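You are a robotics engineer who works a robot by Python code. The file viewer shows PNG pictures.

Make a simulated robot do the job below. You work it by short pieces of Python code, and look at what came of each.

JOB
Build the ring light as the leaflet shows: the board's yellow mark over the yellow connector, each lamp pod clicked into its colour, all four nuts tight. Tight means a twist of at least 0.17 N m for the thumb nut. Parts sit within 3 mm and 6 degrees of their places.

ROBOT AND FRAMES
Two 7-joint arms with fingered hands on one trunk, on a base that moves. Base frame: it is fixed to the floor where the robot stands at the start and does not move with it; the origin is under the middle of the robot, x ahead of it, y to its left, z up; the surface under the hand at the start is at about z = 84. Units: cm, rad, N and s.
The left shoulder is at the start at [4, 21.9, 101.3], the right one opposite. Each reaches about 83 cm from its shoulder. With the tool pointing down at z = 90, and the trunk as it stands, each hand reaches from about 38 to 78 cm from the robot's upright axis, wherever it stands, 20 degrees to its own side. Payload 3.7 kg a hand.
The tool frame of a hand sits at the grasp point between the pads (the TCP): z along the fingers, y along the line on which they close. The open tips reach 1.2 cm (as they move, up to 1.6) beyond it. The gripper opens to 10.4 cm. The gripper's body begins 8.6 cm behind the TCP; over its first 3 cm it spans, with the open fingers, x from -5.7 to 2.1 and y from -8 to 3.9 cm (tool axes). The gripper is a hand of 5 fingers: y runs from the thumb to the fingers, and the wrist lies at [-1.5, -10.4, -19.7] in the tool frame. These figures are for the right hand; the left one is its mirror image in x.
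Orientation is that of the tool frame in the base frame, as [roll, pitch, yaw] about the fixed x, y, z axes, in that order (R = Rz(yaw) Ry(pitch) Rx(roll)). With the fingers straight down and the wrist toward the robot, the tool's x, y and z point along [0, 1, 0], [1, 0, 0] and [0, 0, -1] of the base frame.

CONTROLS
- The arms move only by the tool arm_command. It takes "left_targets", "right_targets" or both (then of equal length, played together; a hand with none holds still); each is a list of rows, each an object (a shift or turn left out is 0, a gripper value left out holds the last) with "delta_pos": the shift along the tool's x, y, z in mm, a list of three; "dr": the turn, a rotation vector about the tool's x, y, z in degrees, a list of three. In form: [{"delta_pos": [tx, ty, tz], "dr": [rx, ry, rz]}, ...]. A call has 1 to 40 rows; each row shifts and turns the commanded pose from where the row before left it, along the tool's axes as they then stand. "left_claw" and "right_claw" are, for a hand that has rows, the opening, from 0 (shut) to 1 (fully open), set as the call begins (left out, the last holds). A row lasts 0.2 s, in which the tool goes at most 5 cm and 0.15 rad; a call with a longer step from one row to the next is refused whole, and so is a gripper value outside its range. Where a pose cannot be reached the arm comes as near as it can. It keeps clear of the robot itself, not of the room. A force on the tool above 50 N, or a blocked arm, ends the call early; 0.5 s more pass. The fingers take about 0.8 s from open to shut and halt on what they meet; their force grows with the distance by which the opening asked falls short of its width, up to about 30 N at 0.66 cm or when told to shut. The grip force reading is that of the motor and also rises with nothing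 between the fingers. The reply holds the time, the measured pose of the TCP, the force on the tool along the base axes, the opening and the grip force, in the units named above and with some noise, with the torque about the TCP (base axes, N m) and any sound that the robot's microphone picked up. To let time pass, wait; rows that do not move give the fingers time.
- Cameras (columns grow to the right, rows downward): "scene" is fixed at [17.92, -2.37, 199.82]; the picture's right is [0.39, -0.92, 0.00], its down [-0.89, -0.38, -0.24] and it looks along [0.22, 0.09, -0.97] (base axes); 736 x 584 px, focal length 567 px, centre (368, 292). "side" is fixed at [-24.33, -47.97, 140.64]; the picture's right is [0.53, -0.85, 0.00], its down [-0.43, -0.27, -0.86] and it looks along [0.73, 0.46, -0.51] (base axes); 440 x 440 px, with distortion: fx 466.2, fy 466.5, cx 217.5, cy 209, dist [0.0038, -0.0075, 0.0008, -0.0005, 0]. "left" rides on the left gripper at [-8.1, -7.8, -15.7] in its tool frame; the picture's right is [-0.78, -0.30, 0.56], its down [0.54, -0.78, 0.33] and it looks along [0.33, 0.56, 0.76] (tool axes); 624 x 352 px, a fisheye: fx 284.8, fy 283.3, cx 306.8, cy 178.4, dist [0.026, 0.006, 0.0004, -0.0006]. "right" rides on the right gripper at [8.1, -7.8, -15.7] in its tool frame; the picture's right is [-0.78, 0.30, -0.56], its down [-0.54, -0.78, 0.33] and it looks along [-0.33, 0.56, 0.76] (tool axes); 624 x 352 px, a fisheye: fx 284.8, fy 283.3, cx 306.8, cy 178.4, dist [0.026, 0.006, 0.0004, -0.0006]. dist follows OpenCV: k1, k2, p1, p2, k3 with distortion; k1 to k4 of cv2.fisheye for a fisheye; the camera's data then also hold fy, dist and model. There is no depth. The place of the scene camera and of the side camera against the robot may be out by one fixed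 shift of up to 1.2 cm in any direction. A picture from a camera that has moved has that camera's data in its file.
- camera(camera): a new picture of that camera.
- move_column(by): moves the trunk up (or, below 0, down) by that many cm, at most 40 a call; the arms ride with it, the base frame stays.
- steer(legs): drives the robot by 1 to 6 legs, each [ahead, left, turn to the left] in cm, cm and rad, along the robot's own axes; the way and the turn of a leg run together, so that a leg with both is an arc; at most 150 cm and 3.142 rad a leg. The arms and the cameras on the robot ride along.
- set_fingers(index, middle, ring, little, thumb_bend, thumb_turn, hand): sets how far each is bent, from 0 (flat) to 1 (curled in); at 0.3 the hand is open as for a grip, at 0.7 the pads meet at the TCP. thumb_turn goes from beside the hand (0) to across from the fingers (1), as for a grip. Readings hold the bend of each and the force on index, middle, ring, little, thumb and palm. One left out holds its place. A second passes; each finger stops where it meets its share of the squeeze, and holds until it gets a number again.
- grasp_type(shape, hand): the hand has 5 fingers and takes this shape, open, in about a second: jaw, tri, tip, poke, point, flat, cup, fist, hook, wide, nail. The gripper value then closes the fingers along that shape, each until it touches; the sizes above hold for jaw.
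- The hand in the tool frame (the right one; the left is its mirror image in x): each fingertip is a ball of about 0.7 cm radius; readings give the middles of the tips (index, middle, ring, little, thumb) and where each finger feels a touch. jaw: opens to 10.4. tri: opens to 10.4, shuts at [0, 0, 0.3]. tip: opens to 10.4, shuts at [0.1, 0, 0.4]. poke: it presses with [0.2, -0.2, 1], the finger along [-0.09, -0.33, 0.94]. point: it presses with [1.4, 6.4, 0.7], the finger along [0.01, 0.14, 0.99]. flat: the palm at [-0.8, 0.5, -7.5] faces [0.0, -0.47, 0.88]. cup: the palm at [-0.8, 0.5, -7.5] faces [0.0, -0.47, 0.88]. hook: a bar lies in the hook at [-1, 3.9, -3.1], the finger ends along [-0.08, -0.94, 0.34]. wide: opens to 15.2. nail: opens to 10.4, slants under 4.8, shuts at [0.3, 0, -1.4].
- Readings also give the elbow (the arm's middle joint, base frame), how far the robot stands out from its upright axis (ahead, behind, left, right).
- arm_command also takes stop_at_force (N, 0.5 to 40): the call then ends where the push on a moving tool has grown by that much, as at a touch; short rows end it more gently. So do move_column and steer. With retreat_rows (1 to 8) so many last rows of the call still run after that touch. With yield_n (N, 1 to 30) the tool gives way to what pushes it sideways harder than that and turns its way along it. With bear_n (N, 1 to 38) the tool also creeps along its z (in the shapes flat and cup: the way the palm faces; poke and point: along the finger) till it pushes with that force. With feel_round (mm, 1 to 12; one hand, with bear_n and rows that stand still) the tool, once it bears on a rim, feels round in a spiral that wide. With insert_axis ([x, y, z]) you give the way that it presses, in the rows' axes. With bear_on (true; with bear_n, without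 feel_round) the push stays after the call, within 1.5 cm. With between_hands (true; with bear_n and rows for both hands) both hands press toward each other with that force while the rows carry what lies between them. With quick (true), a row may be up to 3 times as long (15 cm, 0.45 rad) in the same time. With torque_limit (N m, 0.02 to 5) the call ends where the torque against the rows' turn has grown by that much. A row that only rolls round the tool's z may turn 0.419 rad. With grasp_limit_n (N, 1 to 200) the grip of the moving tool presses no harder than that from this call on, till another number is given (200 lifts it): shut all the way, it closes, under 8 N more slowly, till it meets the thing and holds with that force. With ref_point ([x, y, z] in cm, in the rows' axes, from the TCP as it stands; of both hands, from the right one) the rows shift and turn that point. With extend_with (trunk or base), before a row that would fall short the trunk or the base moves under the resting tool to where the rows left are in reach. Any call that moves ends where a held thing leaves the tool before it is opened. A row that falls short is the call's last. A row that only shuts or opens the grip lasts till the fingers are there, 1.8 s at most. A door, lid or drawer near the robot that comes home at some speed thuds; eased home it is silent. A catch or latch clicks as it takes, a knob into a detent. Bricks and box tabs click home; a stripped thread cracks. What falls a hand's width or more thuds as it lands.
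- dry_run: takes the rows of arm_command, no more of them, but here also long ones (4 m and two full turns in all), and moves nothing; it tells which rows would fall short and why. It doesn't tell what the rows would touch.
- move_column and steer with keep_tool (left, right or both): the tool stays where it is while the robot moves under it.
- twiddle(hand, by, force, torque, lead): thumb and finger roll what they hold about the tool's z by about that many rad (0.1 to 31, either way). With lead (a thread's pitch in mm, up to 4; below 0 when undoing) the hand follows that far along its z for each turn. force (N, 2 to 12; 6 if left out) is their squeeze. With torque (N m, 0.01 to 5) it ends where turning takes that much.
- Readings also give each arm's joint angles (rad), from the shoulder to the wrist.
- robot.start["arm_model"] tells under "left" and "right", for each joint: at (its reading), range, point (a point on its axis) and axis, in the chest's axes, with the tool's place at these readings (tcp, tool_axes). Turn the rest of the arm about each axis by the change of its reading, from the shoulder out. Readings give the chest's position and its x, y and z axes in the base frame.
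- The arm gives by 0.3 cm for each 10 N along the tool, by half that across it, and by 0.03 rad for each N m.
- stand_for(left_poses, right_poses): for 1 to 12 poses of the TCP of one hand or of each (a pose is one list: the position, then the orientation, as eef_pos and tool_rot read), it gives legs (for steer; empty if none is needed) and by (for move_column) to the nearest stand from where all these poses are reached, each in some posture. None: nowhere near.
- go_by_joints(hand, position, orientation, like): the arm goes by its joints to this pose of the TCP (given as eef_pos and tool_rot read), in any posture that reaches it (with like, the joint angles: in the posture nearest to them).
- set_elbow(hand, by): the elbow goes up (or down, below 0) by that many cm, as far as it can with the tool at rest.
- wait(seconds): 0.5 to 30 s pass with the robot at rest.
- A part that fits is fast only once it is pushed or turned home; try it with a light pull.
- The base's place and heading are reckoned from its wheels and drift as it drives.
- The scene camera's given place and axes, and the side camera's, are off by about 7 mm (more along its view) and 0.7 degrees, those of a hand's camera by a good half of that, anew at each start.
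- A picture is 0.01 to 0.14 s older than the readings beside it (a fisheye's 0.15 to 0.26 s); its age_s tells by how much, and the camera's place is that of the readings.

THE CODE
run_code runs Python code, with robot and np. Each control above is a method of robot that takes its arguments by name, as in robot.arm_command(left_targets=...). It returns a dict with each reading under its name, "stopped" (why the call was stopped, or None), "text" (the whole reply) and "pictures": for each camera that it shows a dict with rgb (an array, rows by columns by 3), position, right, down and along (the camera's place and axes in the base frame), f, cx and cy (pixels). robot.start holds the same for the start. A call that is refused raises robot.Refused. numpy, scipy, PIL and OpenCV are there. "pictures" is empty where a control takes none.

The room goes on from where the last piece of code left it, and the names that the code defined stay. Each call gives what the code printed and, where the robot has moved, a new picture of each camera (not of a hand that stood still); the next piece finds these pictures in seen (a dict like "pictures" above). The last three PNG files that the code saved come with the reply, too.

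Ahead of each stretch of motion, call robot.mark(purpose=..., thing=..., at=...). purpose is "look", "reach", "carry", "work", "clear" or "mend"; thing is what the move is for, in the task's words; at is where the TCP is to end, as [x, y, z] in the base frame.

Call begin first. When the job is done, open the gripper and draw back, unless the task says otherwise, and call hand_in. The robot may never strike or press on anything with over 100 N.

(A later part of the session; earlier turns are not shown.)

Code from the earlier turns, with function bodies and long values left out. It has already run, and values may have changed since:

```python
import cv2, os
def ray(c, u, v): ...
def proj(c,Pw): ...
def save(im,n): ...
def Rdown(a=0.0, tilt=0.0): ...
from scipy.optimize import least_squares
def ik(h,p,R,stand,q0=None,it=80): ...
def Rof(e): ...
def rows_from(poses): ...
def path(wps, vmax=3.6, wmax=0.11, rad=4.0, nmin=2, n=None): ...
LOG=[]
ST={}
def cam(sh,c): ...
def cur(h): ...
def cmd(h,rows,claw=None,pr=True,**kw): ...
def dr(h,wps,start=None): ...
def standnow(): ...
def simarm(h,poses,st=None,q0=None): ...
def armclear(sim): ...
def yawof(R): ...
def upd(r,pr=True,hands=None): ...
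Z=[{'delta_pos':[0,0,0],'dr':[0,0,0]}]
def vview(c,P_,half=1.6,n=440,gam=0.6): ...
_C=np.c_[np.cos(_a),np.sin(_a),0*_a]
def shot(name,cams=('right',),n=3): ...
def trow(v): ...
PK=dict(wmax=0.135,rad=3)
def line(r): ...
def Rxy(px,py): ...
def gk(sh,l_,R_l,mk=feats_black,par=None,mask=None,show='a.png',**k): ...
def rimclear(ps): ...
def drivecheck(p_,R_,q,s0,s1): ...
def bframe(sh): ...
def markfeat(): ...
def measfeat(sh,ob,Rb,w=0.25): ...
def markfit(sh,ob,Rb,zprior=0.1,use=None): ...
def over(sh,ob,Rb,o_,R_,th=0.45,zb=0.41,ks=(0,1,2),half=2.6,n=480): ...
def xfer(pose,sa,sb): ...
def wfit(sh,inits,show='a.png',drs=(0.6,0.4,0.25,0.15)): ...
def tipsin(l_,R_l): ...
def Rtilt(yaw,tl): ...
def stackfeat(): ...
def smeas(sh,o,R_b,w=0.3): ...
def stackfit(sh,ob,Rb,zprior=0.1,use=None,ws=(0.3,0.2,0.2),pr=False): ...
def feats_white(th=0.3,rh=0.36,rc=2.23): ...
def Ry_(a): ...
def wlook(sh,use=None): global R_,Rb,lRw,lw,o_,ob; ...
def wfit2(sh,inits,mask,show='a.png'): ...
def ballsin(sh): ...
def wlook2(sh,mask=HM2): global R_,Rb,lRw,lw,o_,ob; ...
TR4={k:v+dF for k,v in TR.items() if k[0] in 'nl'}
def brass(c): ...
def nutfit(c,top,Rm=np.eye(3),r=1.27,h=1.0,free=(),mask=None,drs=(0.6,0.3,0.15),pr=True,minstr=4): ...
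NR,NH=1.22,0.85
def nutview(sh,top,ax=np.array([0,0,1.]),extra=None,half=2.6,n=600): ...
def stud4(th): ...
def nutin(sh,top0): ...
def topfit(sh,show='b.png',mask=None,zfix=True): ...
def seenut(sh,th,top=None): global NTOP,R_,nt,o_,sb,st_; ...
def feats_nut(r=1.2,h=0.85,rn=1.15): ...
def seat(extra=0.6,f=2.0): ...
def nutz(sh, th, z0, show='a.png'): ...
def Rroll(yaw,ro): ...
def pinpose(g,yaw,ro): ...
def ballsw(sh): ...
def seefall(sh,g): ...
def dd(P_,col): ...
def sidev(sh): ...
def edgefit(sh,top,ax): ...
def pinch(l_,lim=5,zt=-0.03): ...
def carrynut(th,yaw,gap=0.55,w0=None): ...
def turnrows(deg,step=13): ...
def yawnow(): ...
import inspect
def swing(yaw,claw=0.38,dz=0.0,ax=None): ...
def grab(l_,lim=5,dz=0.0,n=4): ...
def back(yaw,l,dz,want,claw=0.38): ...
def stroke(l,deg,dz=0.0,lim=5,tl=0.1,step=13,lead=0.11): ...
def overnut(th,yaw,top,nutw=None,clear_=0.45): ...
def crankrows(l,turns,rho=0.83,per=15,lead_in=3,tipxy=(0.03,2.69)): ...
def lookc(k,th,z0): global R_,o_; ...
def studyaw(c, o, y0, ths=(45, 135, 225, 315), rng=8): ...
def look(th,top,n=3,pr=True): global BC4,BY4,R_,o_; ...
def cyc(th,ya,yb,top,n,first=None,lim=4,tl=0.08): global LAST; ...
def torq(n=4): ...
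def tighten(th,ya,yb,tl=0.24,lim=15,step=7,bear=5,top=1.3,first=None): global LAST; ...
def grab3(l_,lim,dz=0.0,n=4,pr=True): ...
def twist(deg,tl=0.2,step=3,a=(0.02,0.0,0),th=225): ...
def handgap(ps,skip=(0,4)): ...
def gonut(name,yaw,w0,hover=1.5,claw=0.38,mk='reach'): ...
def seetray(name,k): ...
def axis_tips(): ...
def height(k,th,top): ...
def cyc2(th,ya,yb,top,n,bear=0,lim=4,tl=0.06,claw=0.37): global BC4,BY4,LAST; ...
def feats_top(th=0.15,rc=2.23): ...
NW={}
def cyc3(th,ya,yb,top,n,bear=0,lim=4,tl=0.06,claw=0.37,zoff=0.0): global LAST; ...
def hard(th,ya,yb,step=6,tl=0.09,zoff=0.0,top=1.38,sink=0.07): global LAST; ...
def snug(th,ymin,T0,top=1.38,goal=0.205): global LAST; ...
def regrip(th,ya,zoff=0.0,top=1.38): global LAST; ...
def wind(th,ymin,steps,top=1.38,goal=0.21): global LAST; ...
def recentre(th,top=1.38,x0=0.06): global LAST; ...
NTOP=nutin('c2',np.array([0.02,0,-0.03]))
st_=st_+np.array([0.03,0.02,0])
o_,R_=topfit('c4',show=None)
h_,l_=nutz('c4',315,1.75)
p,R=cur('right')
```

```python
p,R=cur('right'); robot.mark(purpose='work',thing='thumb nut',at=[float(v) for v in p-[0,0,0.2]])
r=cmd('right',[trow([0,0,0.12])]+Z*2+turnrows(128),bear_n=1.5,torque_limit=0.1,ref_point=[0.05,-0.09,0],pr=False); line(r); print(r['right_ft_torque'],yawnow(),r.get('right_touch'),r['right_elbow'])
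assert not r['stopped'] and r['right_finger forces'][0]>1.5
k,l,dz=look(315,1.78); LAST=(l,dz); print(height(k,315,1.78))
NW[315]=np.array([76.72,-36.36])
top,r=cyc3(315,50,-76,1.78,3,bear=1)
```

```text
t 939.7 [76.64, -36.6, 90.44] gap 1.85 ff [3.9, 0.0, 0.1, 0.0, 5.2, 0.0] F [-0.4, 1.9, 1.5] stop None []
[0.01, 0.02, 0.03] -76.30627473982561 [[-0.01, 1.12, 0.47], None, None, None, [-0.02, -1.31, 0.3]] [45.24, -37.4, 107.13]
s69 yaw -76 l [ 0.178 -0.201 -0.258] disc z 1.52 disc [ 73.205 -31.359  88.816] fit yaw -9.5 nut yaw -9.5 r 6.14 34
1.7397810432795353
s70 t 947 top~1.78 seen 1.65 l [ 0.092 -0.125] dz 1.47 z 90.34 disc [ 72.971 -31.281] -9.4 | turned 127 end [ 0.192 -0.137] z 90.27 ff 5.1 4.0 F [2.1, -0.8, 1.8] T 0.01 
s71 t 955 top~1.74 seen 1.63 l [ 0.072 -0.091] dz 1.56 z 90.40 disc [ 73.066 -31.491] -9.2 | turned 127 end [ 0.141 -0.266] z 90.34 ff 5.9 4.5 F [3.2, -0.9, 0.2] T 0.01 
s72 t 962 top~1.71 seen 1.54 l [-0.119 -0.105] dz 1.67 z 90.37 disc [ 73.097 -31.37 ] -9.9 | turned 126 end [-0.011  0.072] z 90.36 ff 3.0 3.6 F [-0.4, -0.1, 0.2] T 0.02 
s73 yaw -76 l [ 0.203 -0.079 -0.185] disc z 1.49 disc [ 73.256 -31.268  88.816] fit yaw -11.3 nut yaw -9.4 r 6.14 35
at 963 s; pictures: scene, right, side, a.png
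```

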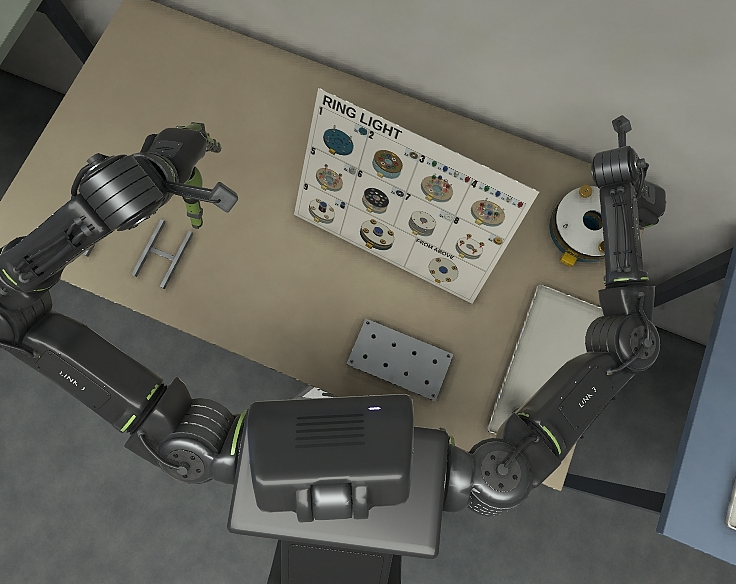

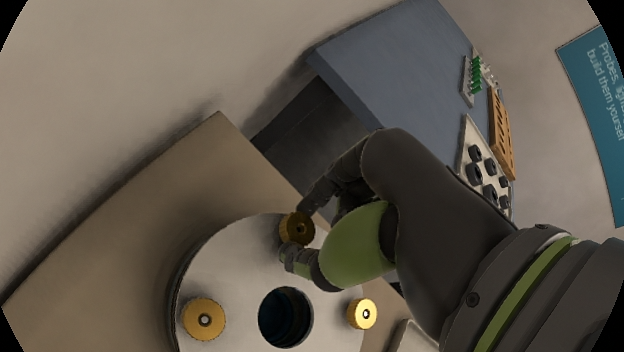

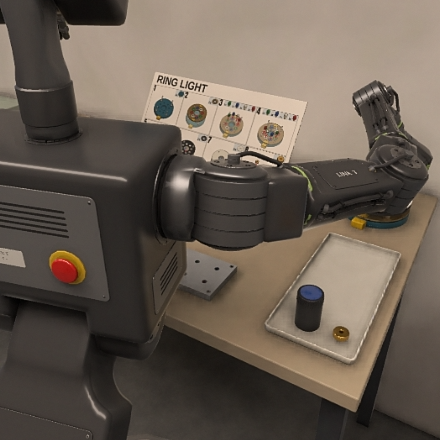

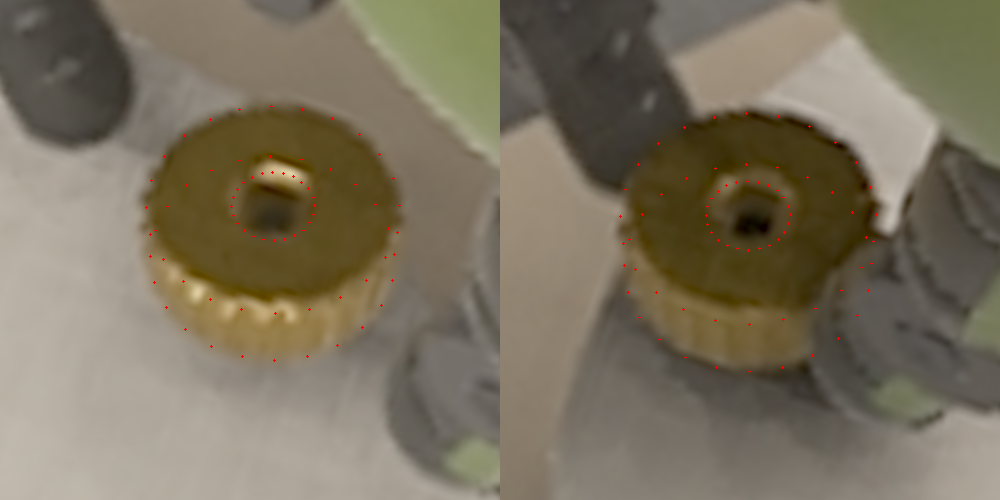

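```python
top,r=cyc3(315,50,-76,top,8)
```

```text
s74 t 970 top~1.67 seen 1.54 l [0.112 0.062] dz 1.45 z 90.30 disc [ 73.045 -31.421] -9.9 | turned 126 end [ 0.067 -0.063] z 90.35 ff 4.7 3.9 F [2.6, -0.8, -0.4] T 0.03 
s75 t 978 top~1.64 seen 1.49 l [0.063 0.044] dz 1.49 z 90.35 disc [ 73.101 -31.352] -9.6 | turned 126 end [ 0.071 -0.007] z 90.30 ff 4.5 4.2 F [1.1, 0.6, -0.1] T -0.01 
s76 t 986 top~1.60 seen 1.42 l [-0.071 -0.061] dz 1.50 z 90.26 disc [ 73.017 -31.392] -9.7 | turned 126 end [ 0.046 -0.041] z 90.32 ff 4.9 4.6 F [2.8, 0.3, 0.5] T 0.01 
Traceback (most recent call last):
  File "code306", line 1, in <module>
    top,r=cyc3(315,50,-76,top,8)
          ~~~~^^^^^^^^^^^^^^^^^^
  File "code295", line 12, in cyc3
    r=cmd('right',[trow(d)]+Z*3,claw=0.0,grasp_limit_n=lim,pr=False); ff=r['right_finger forces']; assert ff[0]>1.2 and ff[4]>1.2 and r['right_finger_gap']>1.5,ff
                                                                                                          ^^^^^^^^^^^^^^^^^^^^^^^^^^^^^^^^^^^^^^^^^^^^^^^^^^^^^
AssertionError: [0.4, 0.0, 0.1, 0.0, 0.7, 0.1]
at 991 s; pictures: scene, right, side
```

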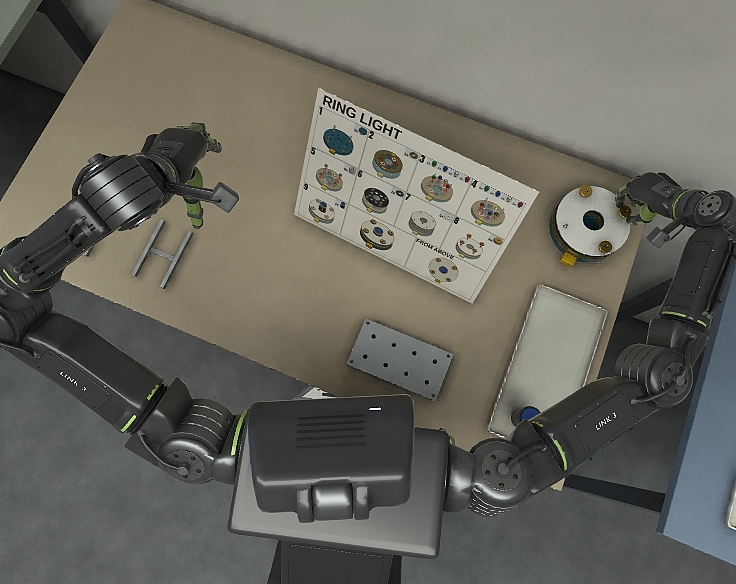

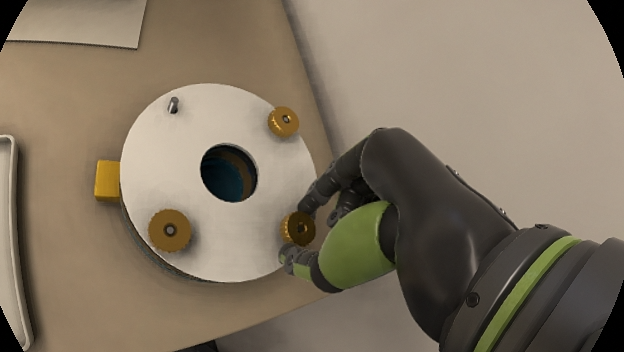

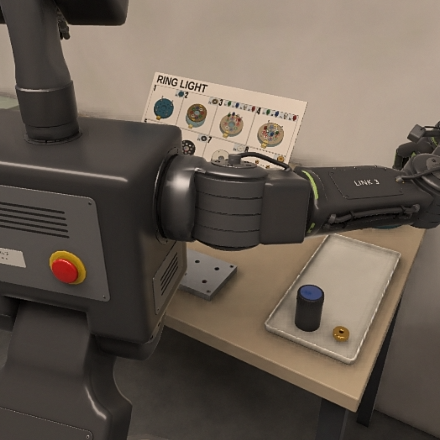

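```python
def cyc3(th,ya,yb,top,n,bear=0,lim=4,tl=0.06,claw=0.37,zoff=0.0,resume=False):
    global LAST
    for i in range(n):
        want=max(1.52,top-0.1)
        if not(resume and i==0):
            p,R=cur('right'); nw=NW.get(th,stud4(th)[:2]); ax=R.T@(np.r_[nw,p[2]]-p); ax[2]=0
            ps,pt=swing(ya,dz=88.72+zoff+want-p[2],ax=ax); assert handgap(ps)['leaf']>2.5
            robot.mark(purpose='work',thing='thumb nut',at=[float(v) for v in pt])
            r=cmd('right',Z+rows_from(ps),claw=claw,pr=False)
            if r['stopped'] or (r.get('right_touch') and any(r['right_touch'])) or 'short' in r['text']: line(r); print(r.get('right_touch'))
        k,l,dz=look(th,top,pr=False); h=height(k,th,top); p,R=cur('right')
        if not(resume and i==0):
            NW[th]=0.6*nw+0.4*(p+R@l)[:2]; d=np.array([l[0]-0.04,l[1],float(np.clip(dz-want,-0.3,0.2))])*0.8
            r=cmd('right',[trow(d)]+Z*3,claw=0.0,grasp_limit_n=lim,pr=False)
        for j in range(3):
            ff=ST['right_finger forces']
            if min(ff[0],ff[4])>1.2: break
            upd(robot.wait(seconds=0.5),False)
        assert min(ff[0],ff[4])>1.2 and ST['right_finger_gap']>1.5,ff
        a=axis_tips()*[0.7,0.6,1]; y0=yawnow(); rows=turnrows(y0-yb,step=13)
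        for w in rows: w['delta_pos']=[0,0,float(1.0*w['dr'][2]/360)]
        kw=dict(bear_n=1.5) if i<bear else {}
        r=cmd('right',rows,torque_limit=tl,ref_point=[float(v) for v in a],pr=False,**kw); ff=r['right_finger forces']; p2,R2=cur('right')
        print(k,'t %.0f top~%.2f seen %.2f'%(r['time'],top,h),'l',l[:2],'dz %.2f z %.2f'%(dz,p[2]),'disc',o_[:2],'%.1f'%yawof(R_),'| turned %.0f'%(y0-yawnow()),'end',(R2.T@(np.r_[NW[th],p2[2]]-p2))[:2],'z %.2f'%p2[2],'ff',ff[0],ff[4],'F',r['right_wrist_force'],'T',r['right_ft_torque'][2],r['stopped'] or '')
        top=max(1.38,top-(y0-yawnow())/360*0.1)
        if r['stopped'] or ff[0]<1 or ff[4]<1: break
    k2,l2,dz2=look(th,top,n=2); LAST=(l2,dz2); save(np.hstack([nutview(k,l,half=2.5,n=500),nutview(k2,l2,half=2.5,n=500)]),'a.png'); return top,r
top,r=cyc3(315,50,-76,1.57,5,resume=True)
```

```text
s78 t 994 top~1.57 seen 1.43 l [0.061 0.03 ] dz 1.48 z 90.22 disc [ 73.179 -31.387] -10.2 | turned 126 end [0.059 0.07 ] z 90.33 ff 2.5 4.1 F [0.3, 1.2, 0.4] T 0.05 
s79 t 1002 top~1.53 seen 1.35 l [0.045 0.016] dz 1.47 z 90.18 disc [ 73.154 -31.362] -9.8 | turned 126 end [-0.01  -0.022] z 90.17 ff 4.1 6.3 F [0.3, 2.3, 0.0] T 0.02 
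s80 t 1010 top~1.50 seen 1.36 l [-0.075  0.042] dz 1.56 z 90.36 disc [ 73.288 -31.448] -9.5 | turned 126 end [ 0.015 -0.131] z 90.37 ff 5.0 5.4 F [0.7, 0.6, 1.2] T 0.0 
s81 t 1019 top~1.46 seen 1.33 l [-0.041 -0.004] dz 1.32 z 90.07 disc [ 73.17  -31.437] -10.3 | turned 127 end [0.037 0.012] z 90.19 ff 3.7 3.5 F [-0.2, -0.4, 0.4] T 0.01 
s82 t 1026 top~1.43 seen 1.23 l [ 0.184 -0.093] dz 1.49 z 90.35 disc [ 73.111 -31.347] -9.6 | turned 126 end [ 0.068 -0.066] z 90.42 ff 3.8 4.8 F [0.0, 1.0, 0.3] T 0.03 
s83 yaw -76 l [ 0.305 -0.126  0.112] disc z 1.51 disc [ 73.39  -31.118  88.844] fit yaw -9.2 nut yaw -11.3 r 6.10 36
at 1026 s; pictures: scene, right, side, a.png
```

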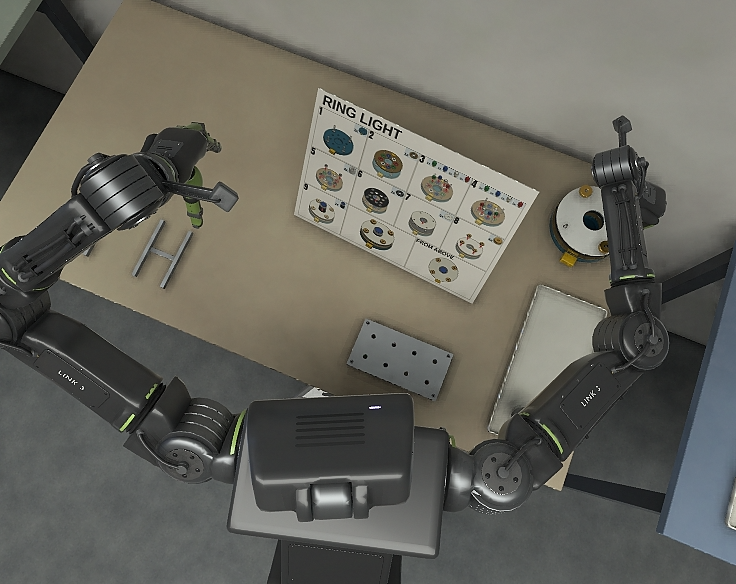

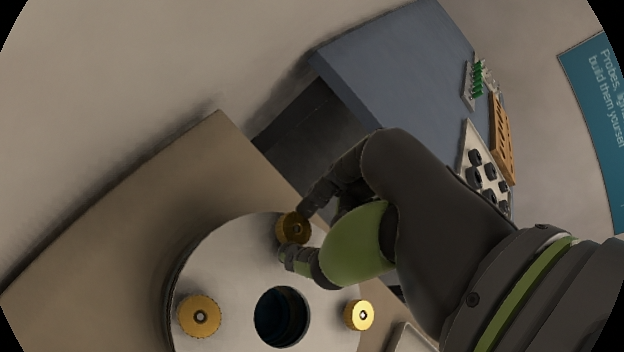

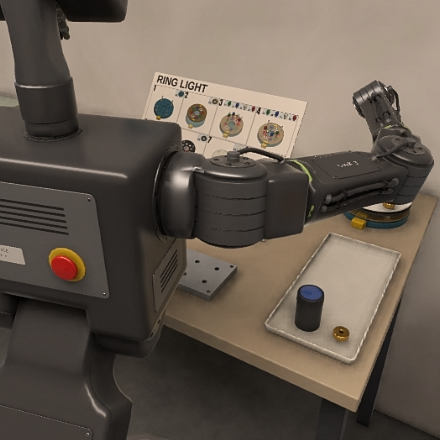

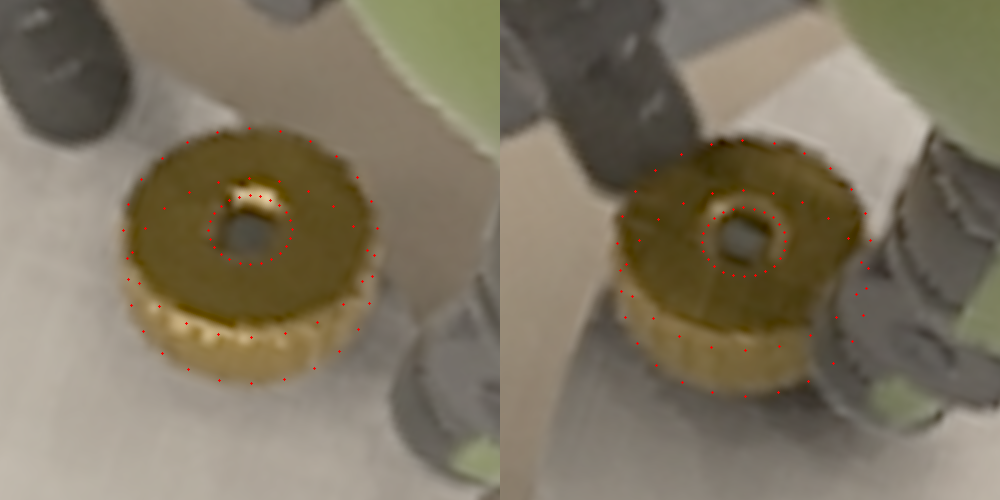

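```python
def regrip(th,ya,zoff=0.0,top=1.38,x0=0.07):
    global LAST
    p,R=cur('right'); nw=NW.get(th,stud4(th)[:2]); ax=R.T@(np.r_[nw,p[2]]-p); ax[2]=0; ax[:2]=0.7*ax[:2]+0.3*LAST[0][:2]
    ps,pt=swing(ya,dz=88.72+zoff+1.55-p[2],ax=ax)
    robot.mark(purpose='work',thing='thumb nut',at=[float(v) for v in pt])
    r=cmd('right',Z+rows_from(ps)+Z,claw=0.37,pr=False)
    k,l,dz=look(th,top,n=4,pr=False); p,R=cur('right'); NW[th]=0.6*nw+0.4*(p+R@l)[:2]; h=height(k,th,top)
    r=cmd('right',[trow([l[0]-x0,l[1],float(np.clip(dz-1.47,-0.3,0.25))])]+Z*5,claw=0.0,grasp_limit_n=200,pr=False); ff=r['right_finger forces']
    k,l,dz=look(th,top,n=3,pr=False); print(k,'seen %.2f'%h,'l',l,'dz %.2f'%dz,ff,r['right_fingertips'][0],r['right_fingertips'][4]); LAST=(l,dz); assert abs(l[0]-x0)<0.2 and min(ff[0],ff[4])>18
def runto(th,yb,step=4.5,tl=0.08,top=1.38):
    global LAST
    l,dz=LAST; y0=yawnow(); rows=turnrows(y0-yb,step=step)
    for w in rows: w['delta_pos']=[0,0,0.006*w['dr'][2]]
    r=cmd('right',rows,torque_limit=tl,ref_point=[float(l[0])*0.7,float(l[1]+axis_tips()[1])/2,0],pr=False); line(r)
    print('  turned %.0f'%(y0-yawnow()),'T',r['right_ft_torque'][2],r['right_fingertips'][0],r['right_fingertips'][4])
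    k,l,dz=look(th,top,n=2); LAST=(l,dz); save(nutview(k,l,half=2.5,n=500),'a.png'); return r
regrip(315,45)
r=runto(315,-72)
```

```text
s85 seen 1.26 l [0.008 0.038 0.036] dz 1.42 [25.4, 0.1, 0.0, 0.0, 25.8, 0.1] [0.01, 1.59, 0.3] [0.0, -1.66, 0.28]
t 1036.5 [76.42, -36.43, 90.31] gap 1.87 ff [26.3, 0.0, 0.0, 0.0, 28.7, 0.1] F [-0.3, 2.7, 0.3] stop stopped in row 22 (right hand): the torque grew by the amount asked; the commanded pose is now the measured one []
  turned 90 T 0.11 [0.16, 1.61, 0.22] [-0.07, -1.52, 0.22]
s86 yaw -45 l [0.084 0.037 0.056] disc z 1.44 disc [ 73.217 -31.349  88.806] fit yaw -10.3 nut yaw -10.5 r 6.11 35
at 1036 s; pictures: scene, right, side, a.png
```

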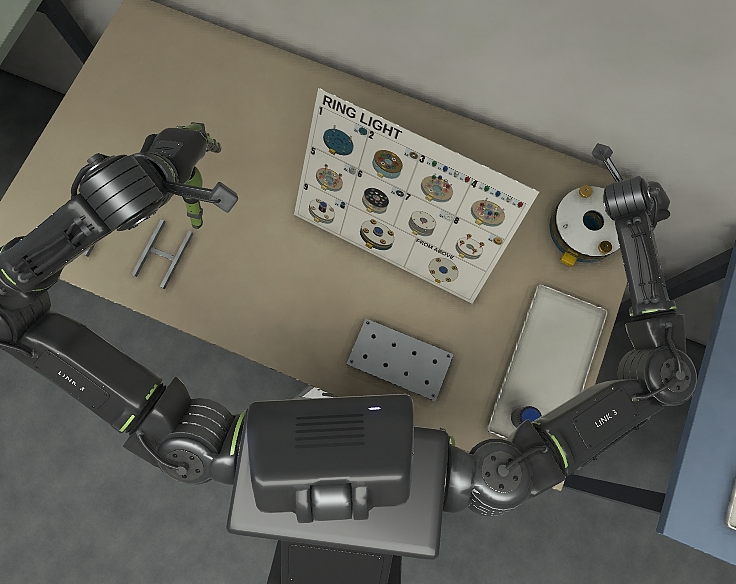

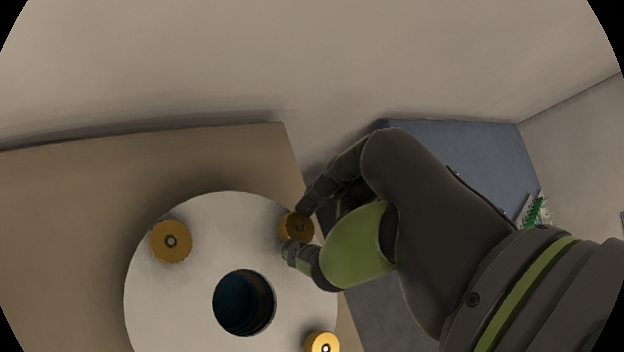

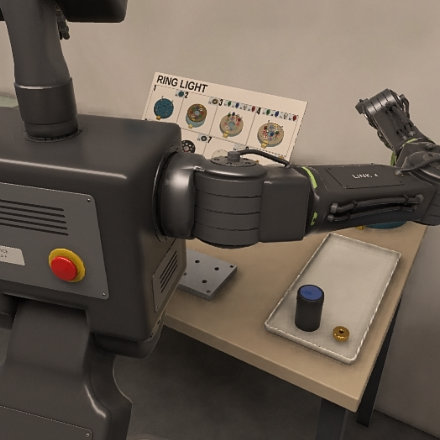

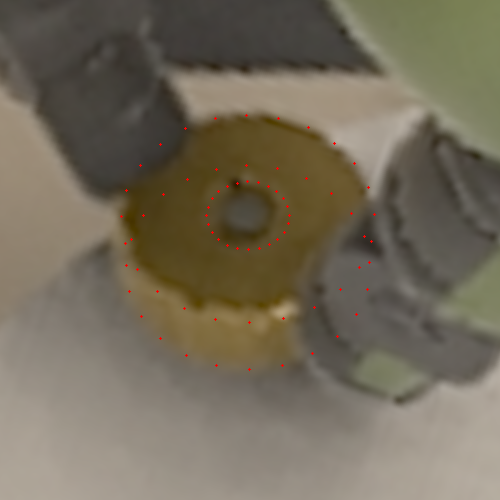

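```python
regrip(315,25)
T=wind(315,-76,[(12,1.5),(15,2),(20,2.5),(20,2.5),(15,2.5),(15,2.5)])
```

```text
s88 seen 1.27 l [0.008 0.065 0.061] dz 1.44 [27.1, 0.0, 0.1, 0.1, 28.7, 0.1] [-0.03, 1.55, 0.32] [0.06, -1.53, 0.33]
+12.0 yaw 13.1 [0.06, 0.11] mean 0.085 tips x 0.17 -0.03 ff 28.9 [-0.32, 2.33, 0.1] l [-0.053  0.064] dz 1.43 disc [ 73.116 -31.321] -10.0  []
+15.0 yaw -1.9 [0.22, 0.21, 0.22, 0.21] mean 0.215 tips x 0.17 0.1 ff 26.5 [-1.58, 1.13, -0.29] l [0.085 0.043] dz 1.49 disc [ 73.171 -31.273] -9.9  []
at 1048 s; pictures: scene, right, side, a.png
```

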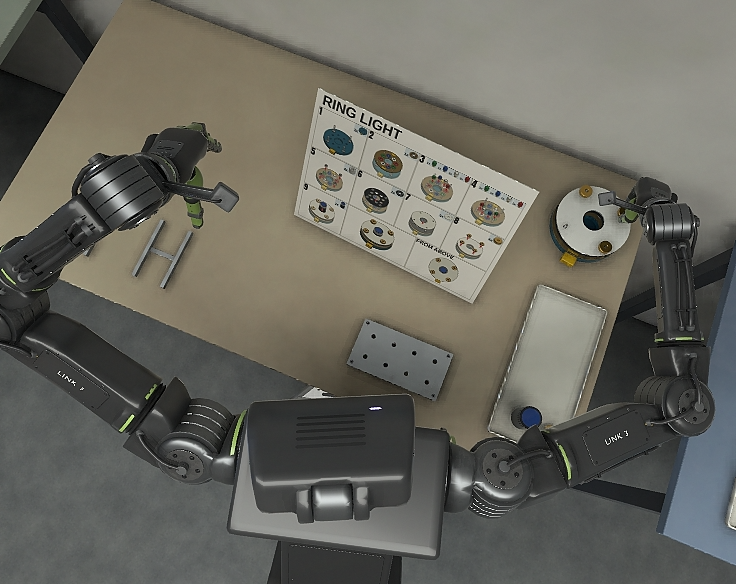

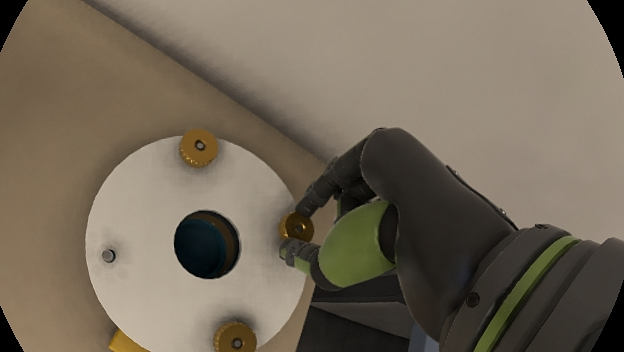

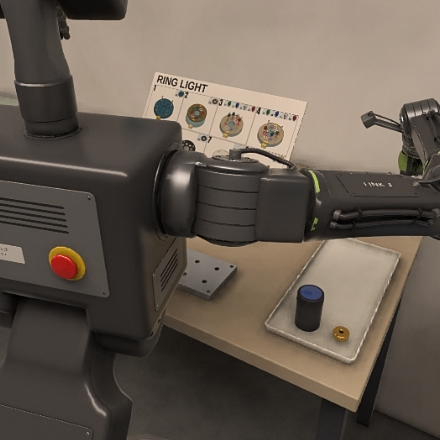

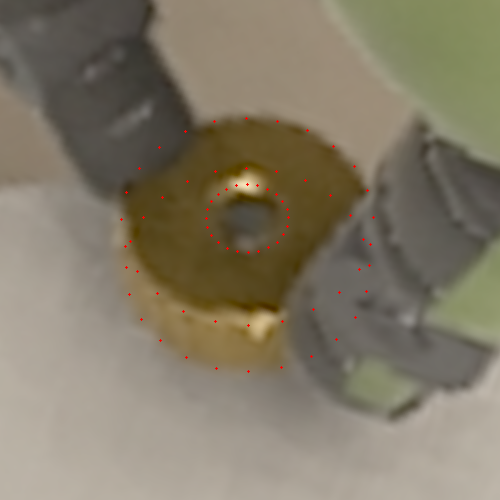

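```python
l,dz=LAST
r=cmd('right',[dict(delta_pos=[0,0,0.01],dr=[0,0,1.4])]*5+Z,torque_limit=0.08,ref_point=[0.05,0.02,0],pr=False); line(r); Ts=[r['right_ft_torque'][2]]
for i in range(3):
    r=upd(robot.wait(seconds=0.5),False); Ts.append(r['right_ft_torque'][2])
print(Ts,np.mean(Ts),r['right_fingertips'][0],r['right_fingertips'][4],r['right_finger forces'],r.get('right_mean force'))
k,l,dz=look(315,1.38); LAST=(l,dz)
# plan the last nut
c=cam('c1','right'); t_,Rm,pp,e=nutfit(c,np.array(TR4['nD']),r=NR,h=NH,drs=(0.8,0.5,0.3,0.15)); TR4['nD']=t_.copy()
p,R=cur('right')
for y_ in (20,30,40,50,60,70):
    pt=np.array(TR4['nD']); print(y_,dr('right',[(p+[0,0,3.5],Rdown(3)),(np.array([56,-38,94]),Rdown(35)),(pt+[0,0,5],Rdown(y_)),(pt,Rdown(y_))])[:260],handgap([(pt,Rdown(y_))])['lens'])
```

```text
t 1049.6 [76.45, -36.4, 90.25] gap 1.63 ff [28.3, 0.0, 0.0, 0.0, 29.1, 0.0] F [-0.4, 0.1, 0.2] stop None []
[0.21, 0.25, 0.23, 0.26] 0.2375 [-0.03, 1.64, 0.37] [0.08, -1.6, 0.3] [29.3, 0.1, 0.0, 0.1, 29.0, 0.1] [-0.32, -0.27, -0.11]
s91 yaw -9 l [0.02  0.054 0.08 ] disc z 1.46 disc [ 73.09  -31.302  88.798] fit yaw -10.0 nut yaw -10.8 r 6.13 35
nut [ 29.9   -36.767  85.71 ] r 1.220 h 0.85 med 0.017 48
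20 right hand would fall short: row 3, 4 (row 3: joint 4 at its end (1 is at the shoulder); short by 8.3 cm and 0.07 rad; the last pose is in reach with the trunk moved by 10.0 cm; with extend_with the robot looks for a place from which the rows are in reach) 1.6
30 right hand would fall short: row 3, 4 (row 3: joint 4 at its end (1 is at the shoulder); short by 6.1 cm and 0.017 rad; the last pose is in reach with the trunk moved by 5.0 cm; with extend_with the robot looks for a place from which the rows are in reach) 0.9
40 right hand would fall short: row 3, 4 (row 3: joint 2, 4 at its end (1 is at the shoulder); short by 4.1 cm and 0.017 rad; the last pose is in reach with the trunk moved by 5.0 cm; with extend_with the robot looks for a place from which the rows are in reach) 0.2
50 every row is in reach -0.6
60 every row is in reach -0.9
70 every row is in reach -0.9
at 1051 s; pictures: scene, right, side
```

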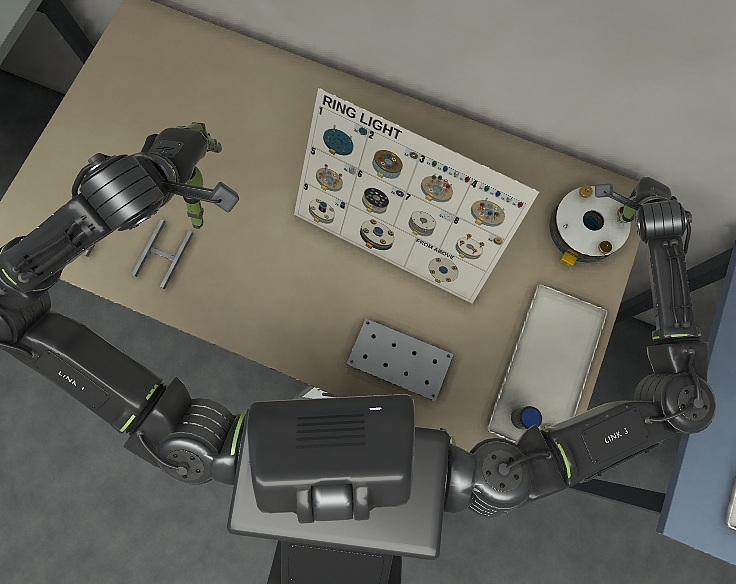

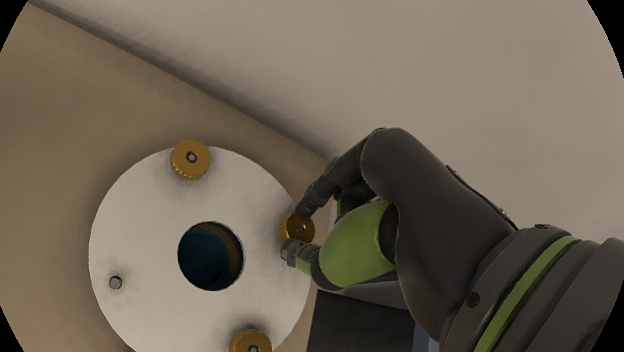

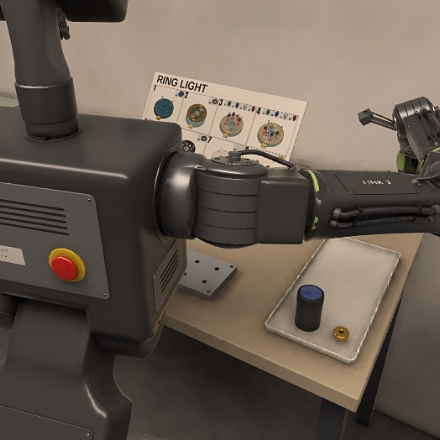

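```python
c=cam('c1','right'); c2_=cam('c2','right')
def cylview(c,top,segs,half=5.0,n=700):
    im,to,a=vview(c,np.array(top)-[0,0,3.0],half=half,n=n,gam=0.55)
    for dz,r_ in segs:
        for u in to(_C[::2]*r_+np.array(top)-[0,0,dz]): cv2.circle(im,(int(u[0]),int(u[1])),1,(255,0,0),-1)
    return im
def blue(c):
    im=c.get('f32',c['rgb']).astype(np.float32); m=((im[...,2]-im[...,0])>35)&(im[...,2]>60); n_,lab,stt,cen=cv2.connectedComponentsWithStats(m.astype(np.uint8))
    u=proj(c,np.array([TR4['lens']]))[0]; j=1+np.argmin(np.linalg.norm(cen[1:]-u,axis=1)+1e3*(stt[1:,4]<60)); cs,_=cv2.findContours((lab==j).astype(np.uint8),cv2.RETR_EXTERNAL,cv2.CHAIN_APPROX_NONE); return cs[0][:,0].astype(float)
for z_ in (90.6,91.05,91.5):
  for cc in (c,c2_):
    e=blue(cc); d=ray(cc,e[:,0],e[:,1]); Q=cc['position']+d*((z_-cc['position'][2])/d[:,2])[:,None]
    s=least_squares(lambda x:np.linalg.norm(Q[:,:2]-x[:2],axis=1)-x[2],[30,-31.5,1.8]); print(z_,s.x,np.std(s.fun))
    if z_==91.05 and cc is c: LT=np.r_[s.x[:2],z_]
save(np.hstack([cylview(cc,LT,[(0,1.75),(0,2.2),(6.7,2.05)]) for cc in (c,c2_)]),'a.png')
```

```text
90.6 [ 30.411 -30.809   1.646] 0.02502965815013127
90.6 [ 30.355 -30.724   1.658] 0.02932575941631153
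91.05 [ 30.326 -31.102   1.588] 0.024146133415804072
91.05 [ 30.255 -31.072   1.592] 0.028150432995962097
91.5 [ 30.241 -31.396   1.529] 0.023262608681477205
91.5 [ 30.155 -31.419   1.525] 0.026975106575614197
at 1051 s; pictures: a.png
```

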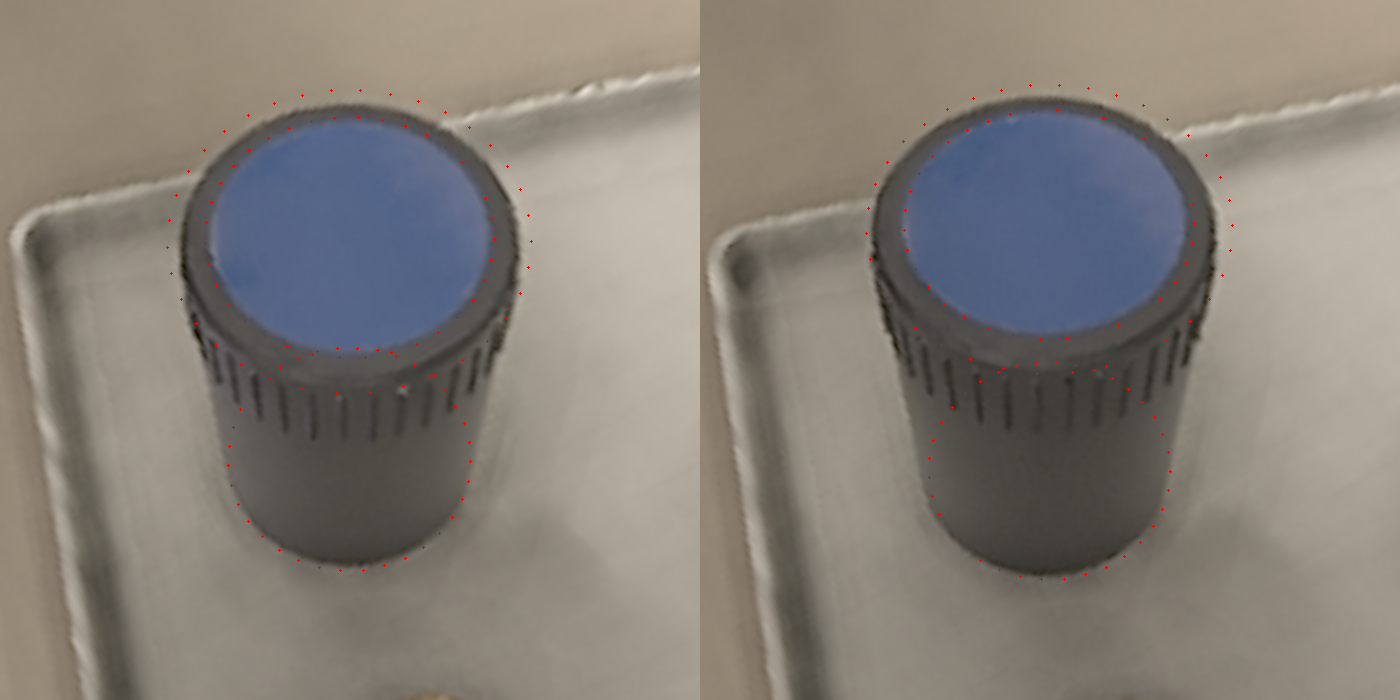

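```python
TR4['lens']=np.array([30.3,-31.1,91.0])
src=inspect.getsource(handgap).replace('[30.4,-31.7]','TR4["lens"][:2]').replace('-2.2,0)','-2.1,0)'); exec(src)
st=standnow(); st2=(st[0],st[1],st[2],st[3]+10)
for y_ in (0,10,20,30):
    pt=np.array(TR4['nD']); q,err,mg,pts=ik('right',pt,Rdown(y_),st2,q0=ST['right_joint angles']); print(y_,'err %.2f mg %.2f'%(err,mg),np.round(pts[3]),handgap([(pt,Rdown(y_))])['lens'])
for y_ in (95,60,20):
    pt=np.r_[stud4(135)[:2],90.3]; q,err,mg,pts=ik('right',pt,Rdown(y_),st2,q0=ST['right_joint angles']); print(y_,'err %.2f mg %.2f'%(err,mg),np.round(pts[3]))
p,R=cur('right')
robot.mark(purpose='clear',thing='thumb nut',at=[float(v) for v in p+[0,0,10]])
r=cmd('right',Z*2,claw=0.38,grasp_limit_n=5,pr=False); line(r)
r=upd(robot.move_column(by=10),False); line(r); print(r['chest position'],r['trunk travel left (down, up)'])
p,R=cur('right')
for y_ in (10,20,28):
    pt=np.array(TR4['nD']); print(y_,dr('right',[(np.array([50,-38.5,96]),Rdown(15)),(pt+[0,-0.5,7],Rdown(y_)),(pt,Rdown(y_))])[:260])
```

```text
0 err 1.05 mg 0.00 [ 23. -53. 130.] 3.2
10 err 0.00 mg 0.03 [ 20. -53. 132.] 2.8
20 err 0.00 mg 0.08 [  7. -52. 129.] 2.2
30 err 0.00 mg 0.13 [  6. -52. 129.] 1.5
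95 err 0.00 mg 0.51 [ 43. -39. 112.]
60 err 0.00 mg 0.95 [ 38. -45. 111.]
20 err 0.00 mg 0.91 [ 36. -47. 114.]
t 1052.6 [76.57, -36.43, 90.38] gap 4.16 ff [0.0, 0.1, 0.1, 0.1, 0.0, 0.0] F [-0.2, -0.51, -0.56] stop None []
t 1054.5 [76.49, -36.45, 100.24] gap 4.16 ff [0.0, 0.0, 0.0, 0.0, 0.0, 0.0] F [-0.9, -0.5, 0.1] stop None []
[7.82, -3.2, 121.49] [-45.4, 1.7]
10 right hand would fall short: row 2, 3 (row 2: joint 4 at its end (1 is at the shoulder); short by 8.6 cm and 0.035 rad; another posture of the arm reaches the last pose; with extend_with the robot looks for a place from which the rows are in reach)
20 right hand would fall short: row 2 (row 2: joint 4 at its end (1 is at the shoulder); short by 6.1 cm and 0.017 rad; another posture of the arm reaches the last pose; with extend_with the robot looks for a place from which the rows are in reach)
28 every row is in reach
at 1054 s; pictures: scene, right, left, side
```

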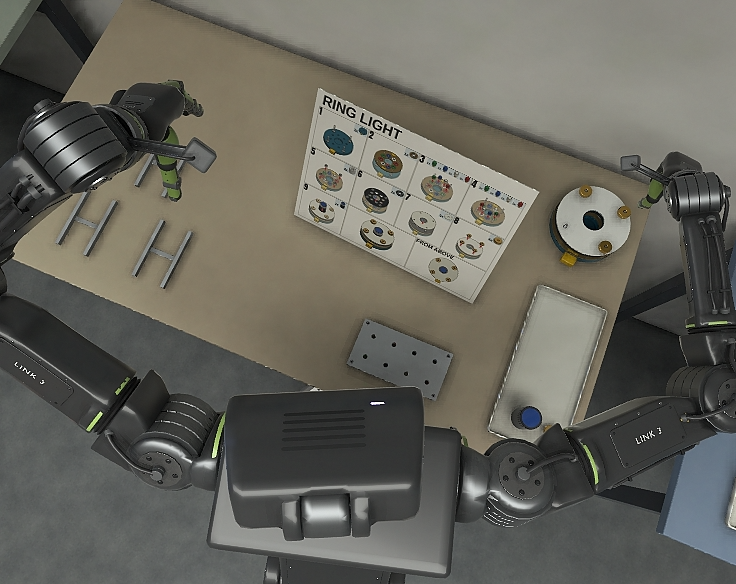

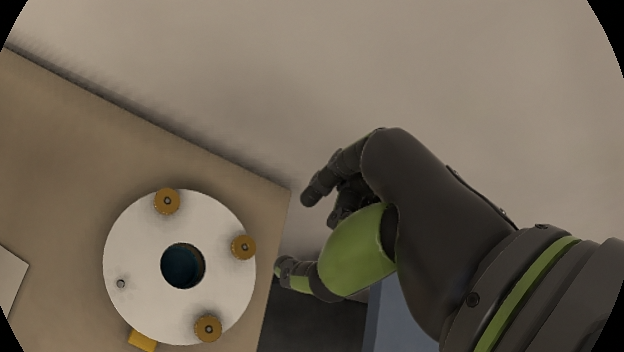

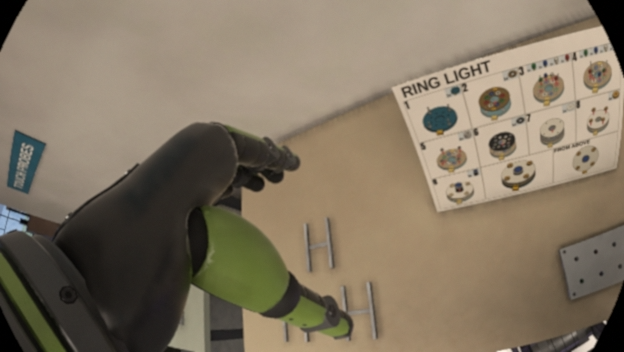

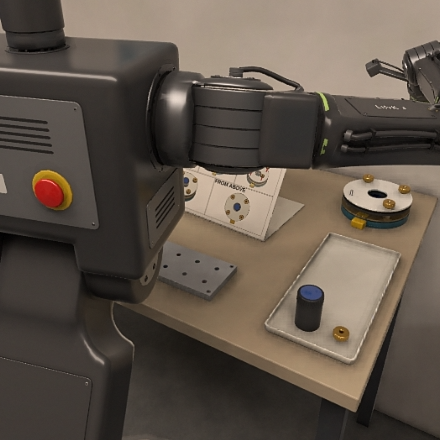

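```python
p,R=cur('right'); Rt=Rdown(27); pt=np.array(TR4['nD'])+[0,0,1.5]
w=[(np.array([50,-39.5,95.5]),Rdown(20)),(pt+[4.0,-2.0,3.0],Rdown(30)),(pt+[0.2,-0.3,1.3],Rt),(pt,Rt)]
ps=path([(p,R)]+w,**PK); hg=handgap(ps); t=robot.dry_run(right_targets=rows_from(ps+[(pt-[0,0,1.5],Rt)]))['text'].split('\n')[0]; print(len(ps),hg,t)
assert hg['lens']>1.2 and t.startswith('every')
robot.mark(purpose='reach',thing='thumb nut',at=[float(v) for v in pt])
r=cmd('right',rows_from(ps)+Z,claw=0.36,pr=False); line(r); print(r['right_elbow'],r['right_tool_rot'],yawnow(),r.get('right_touch'))
l_=seetray('nD','d1')
```

```text
18 {'table': 3.5, 'stack': 8.2, 'studs': 7.0, 'conn': 12.4, 'tray': 0.9, 'lens': 1.7, 'leaf': 11.4, 'wall': 8.2} every row is in reach
t 1059.0 [30.07, -36.8, 87.04] gap 3.99 ff [0.1, 0.1, 0.0, 0.0, 0.0, 0.0] F [-0.4, 0.0, -0.7] stop None []
[1.8, -50.64, 127.05] [3.135, -0.001, 2.046] 27.22678714713035 None
nut [ 29.806 -37.03   85.71 ] r 1.220 h 0.85 med 0.016 32
in tool [-0.075 -0.359  1.208]
at 1059 s; pictures: scene, right, side, a.png
```

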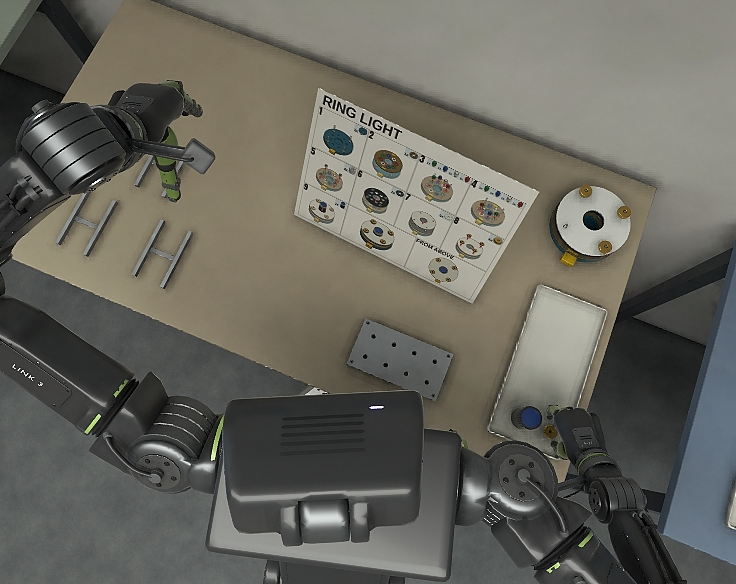

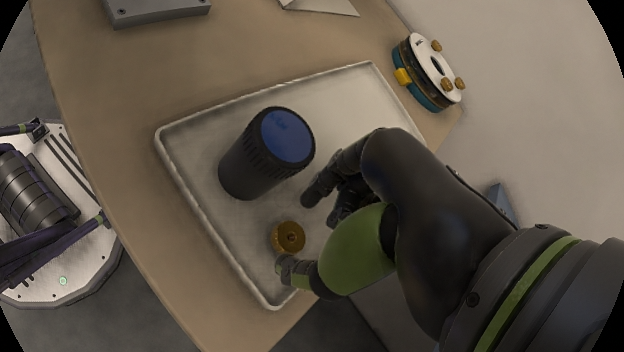

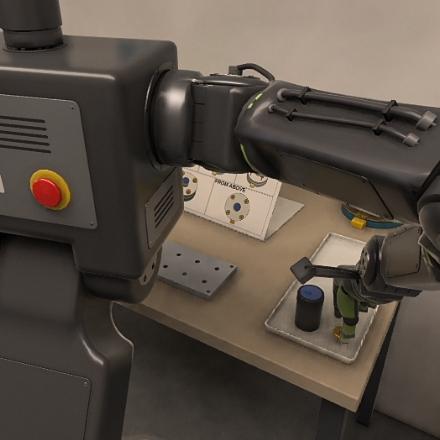

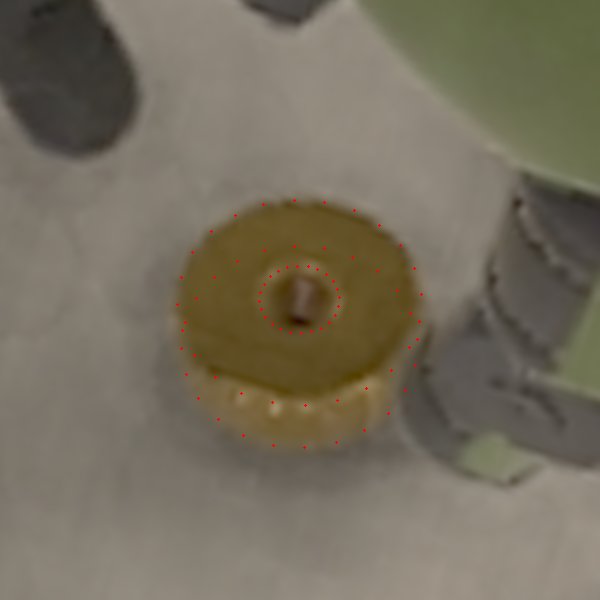

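```python
l_[2]=1.28
p,R=cur('right'); robot.mark(purpose='reach',thing='thumb nut',at=[float(v) for v in p+R@l_])
pinch(l_)
shot('d2',n=3); NTOP=nutin('d2',np.array([0.02,0,-0.03])); print(NTOP); save(nutview('d2',NTOP),'c.png')
def camgap(p,R,el):
    c_=p+R@[8.1,-7.8,-15.7]; w_=p+R@[-1.5,-10.4,-19.7]; seg=np.linspace(w_,np.array(el),60); return np.linalg.norm(seg-c_,axis=1).min()
for L in LOG:
    if L['time'] in (726.1,729.4,660.3,670.1,641.9,704.0) or abs(L['time']-703.5)<1.5: print(L['time'],'%.1f'%camgap(np.array(L['right_eef_pos']),Rof(L['right_tool_rot']),L['right_elbow']),L['right_elbow'])
g=np.r_[stud4(135)[:2],90.3]; ys=[20,40,60,80,90,100,110,120]
for y_,(q,err,mg,pts) in zip(ys,simarm('right',[(g,Rdown(y_)) for y_ in ys],q0=[1.0,0.9,-0.8,1.5,0.6,-1.5,0.8])): print(y_,'%.2f %.2f'%(err,mg),np.round(pts[3]),'%.1f'%camgap(g,Rdown(y_),pts[3]),handgap([(g,Rdown(y_))])['leaf'])
```

```text
t 1062.1 [29.64, -37.05, 85.82] gap 2.15 ff [4.3, 0.1, 0.1, 0.1, 4.4, 0.1] F [-0.13, -0.23, -0.02] stop None []
[[0.13, 1.66, 0.32], [-0.87, -0.29, -5.71], [-2.45, -0.65, -6.37], [-3.62, -0.63, -6.83], [0.04, -1.81, 0.3]] [[0.13, 1.21, 0.28], None, None, None, [-0.01, -1.28, 0.32]]
[ 0.146 -0.032 -0.03 ]
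641.9 3.0 [41.82, -42.16, 104.99]
660.3 5.2 [46.25, -36.05, 108.72]
670.1 5.6 [46.09, -35.59, 109.35]
702.8 2.7 [43.59, -40.22, 105.78]
704.3 2.7 [43.33, -40.64, 106.04]
726.1 2.4 [42.82, -41.27, 104.98]
729.4 4.0 [44.35, -39.17, 107.51]
20 0.00 0.92 [ 35. -47. 110.] 10.7 3.7
40 0.00 1.06 [ 36. -46. 111.] 10.7 7.6
60 0.00 0.91 [ 38. -45. 110.] 9.7 11.3
80 0.00 0.67 [ 40. -42. 110.] 7.1 11.8
90 0.00 0.54 [ 42. -40. 111.] 5.6 11.5
100 0.00 0.41 [ 44. -38. 112.] 4.8 11.4
110 0.00 0.30 [ 45. -35. 113.] 5.1 11.4
120 0.13 0.10 [ 48. -29. 116.] 7.1 11.3
at 1062 s; pictures: scene, right, side, c.png
```

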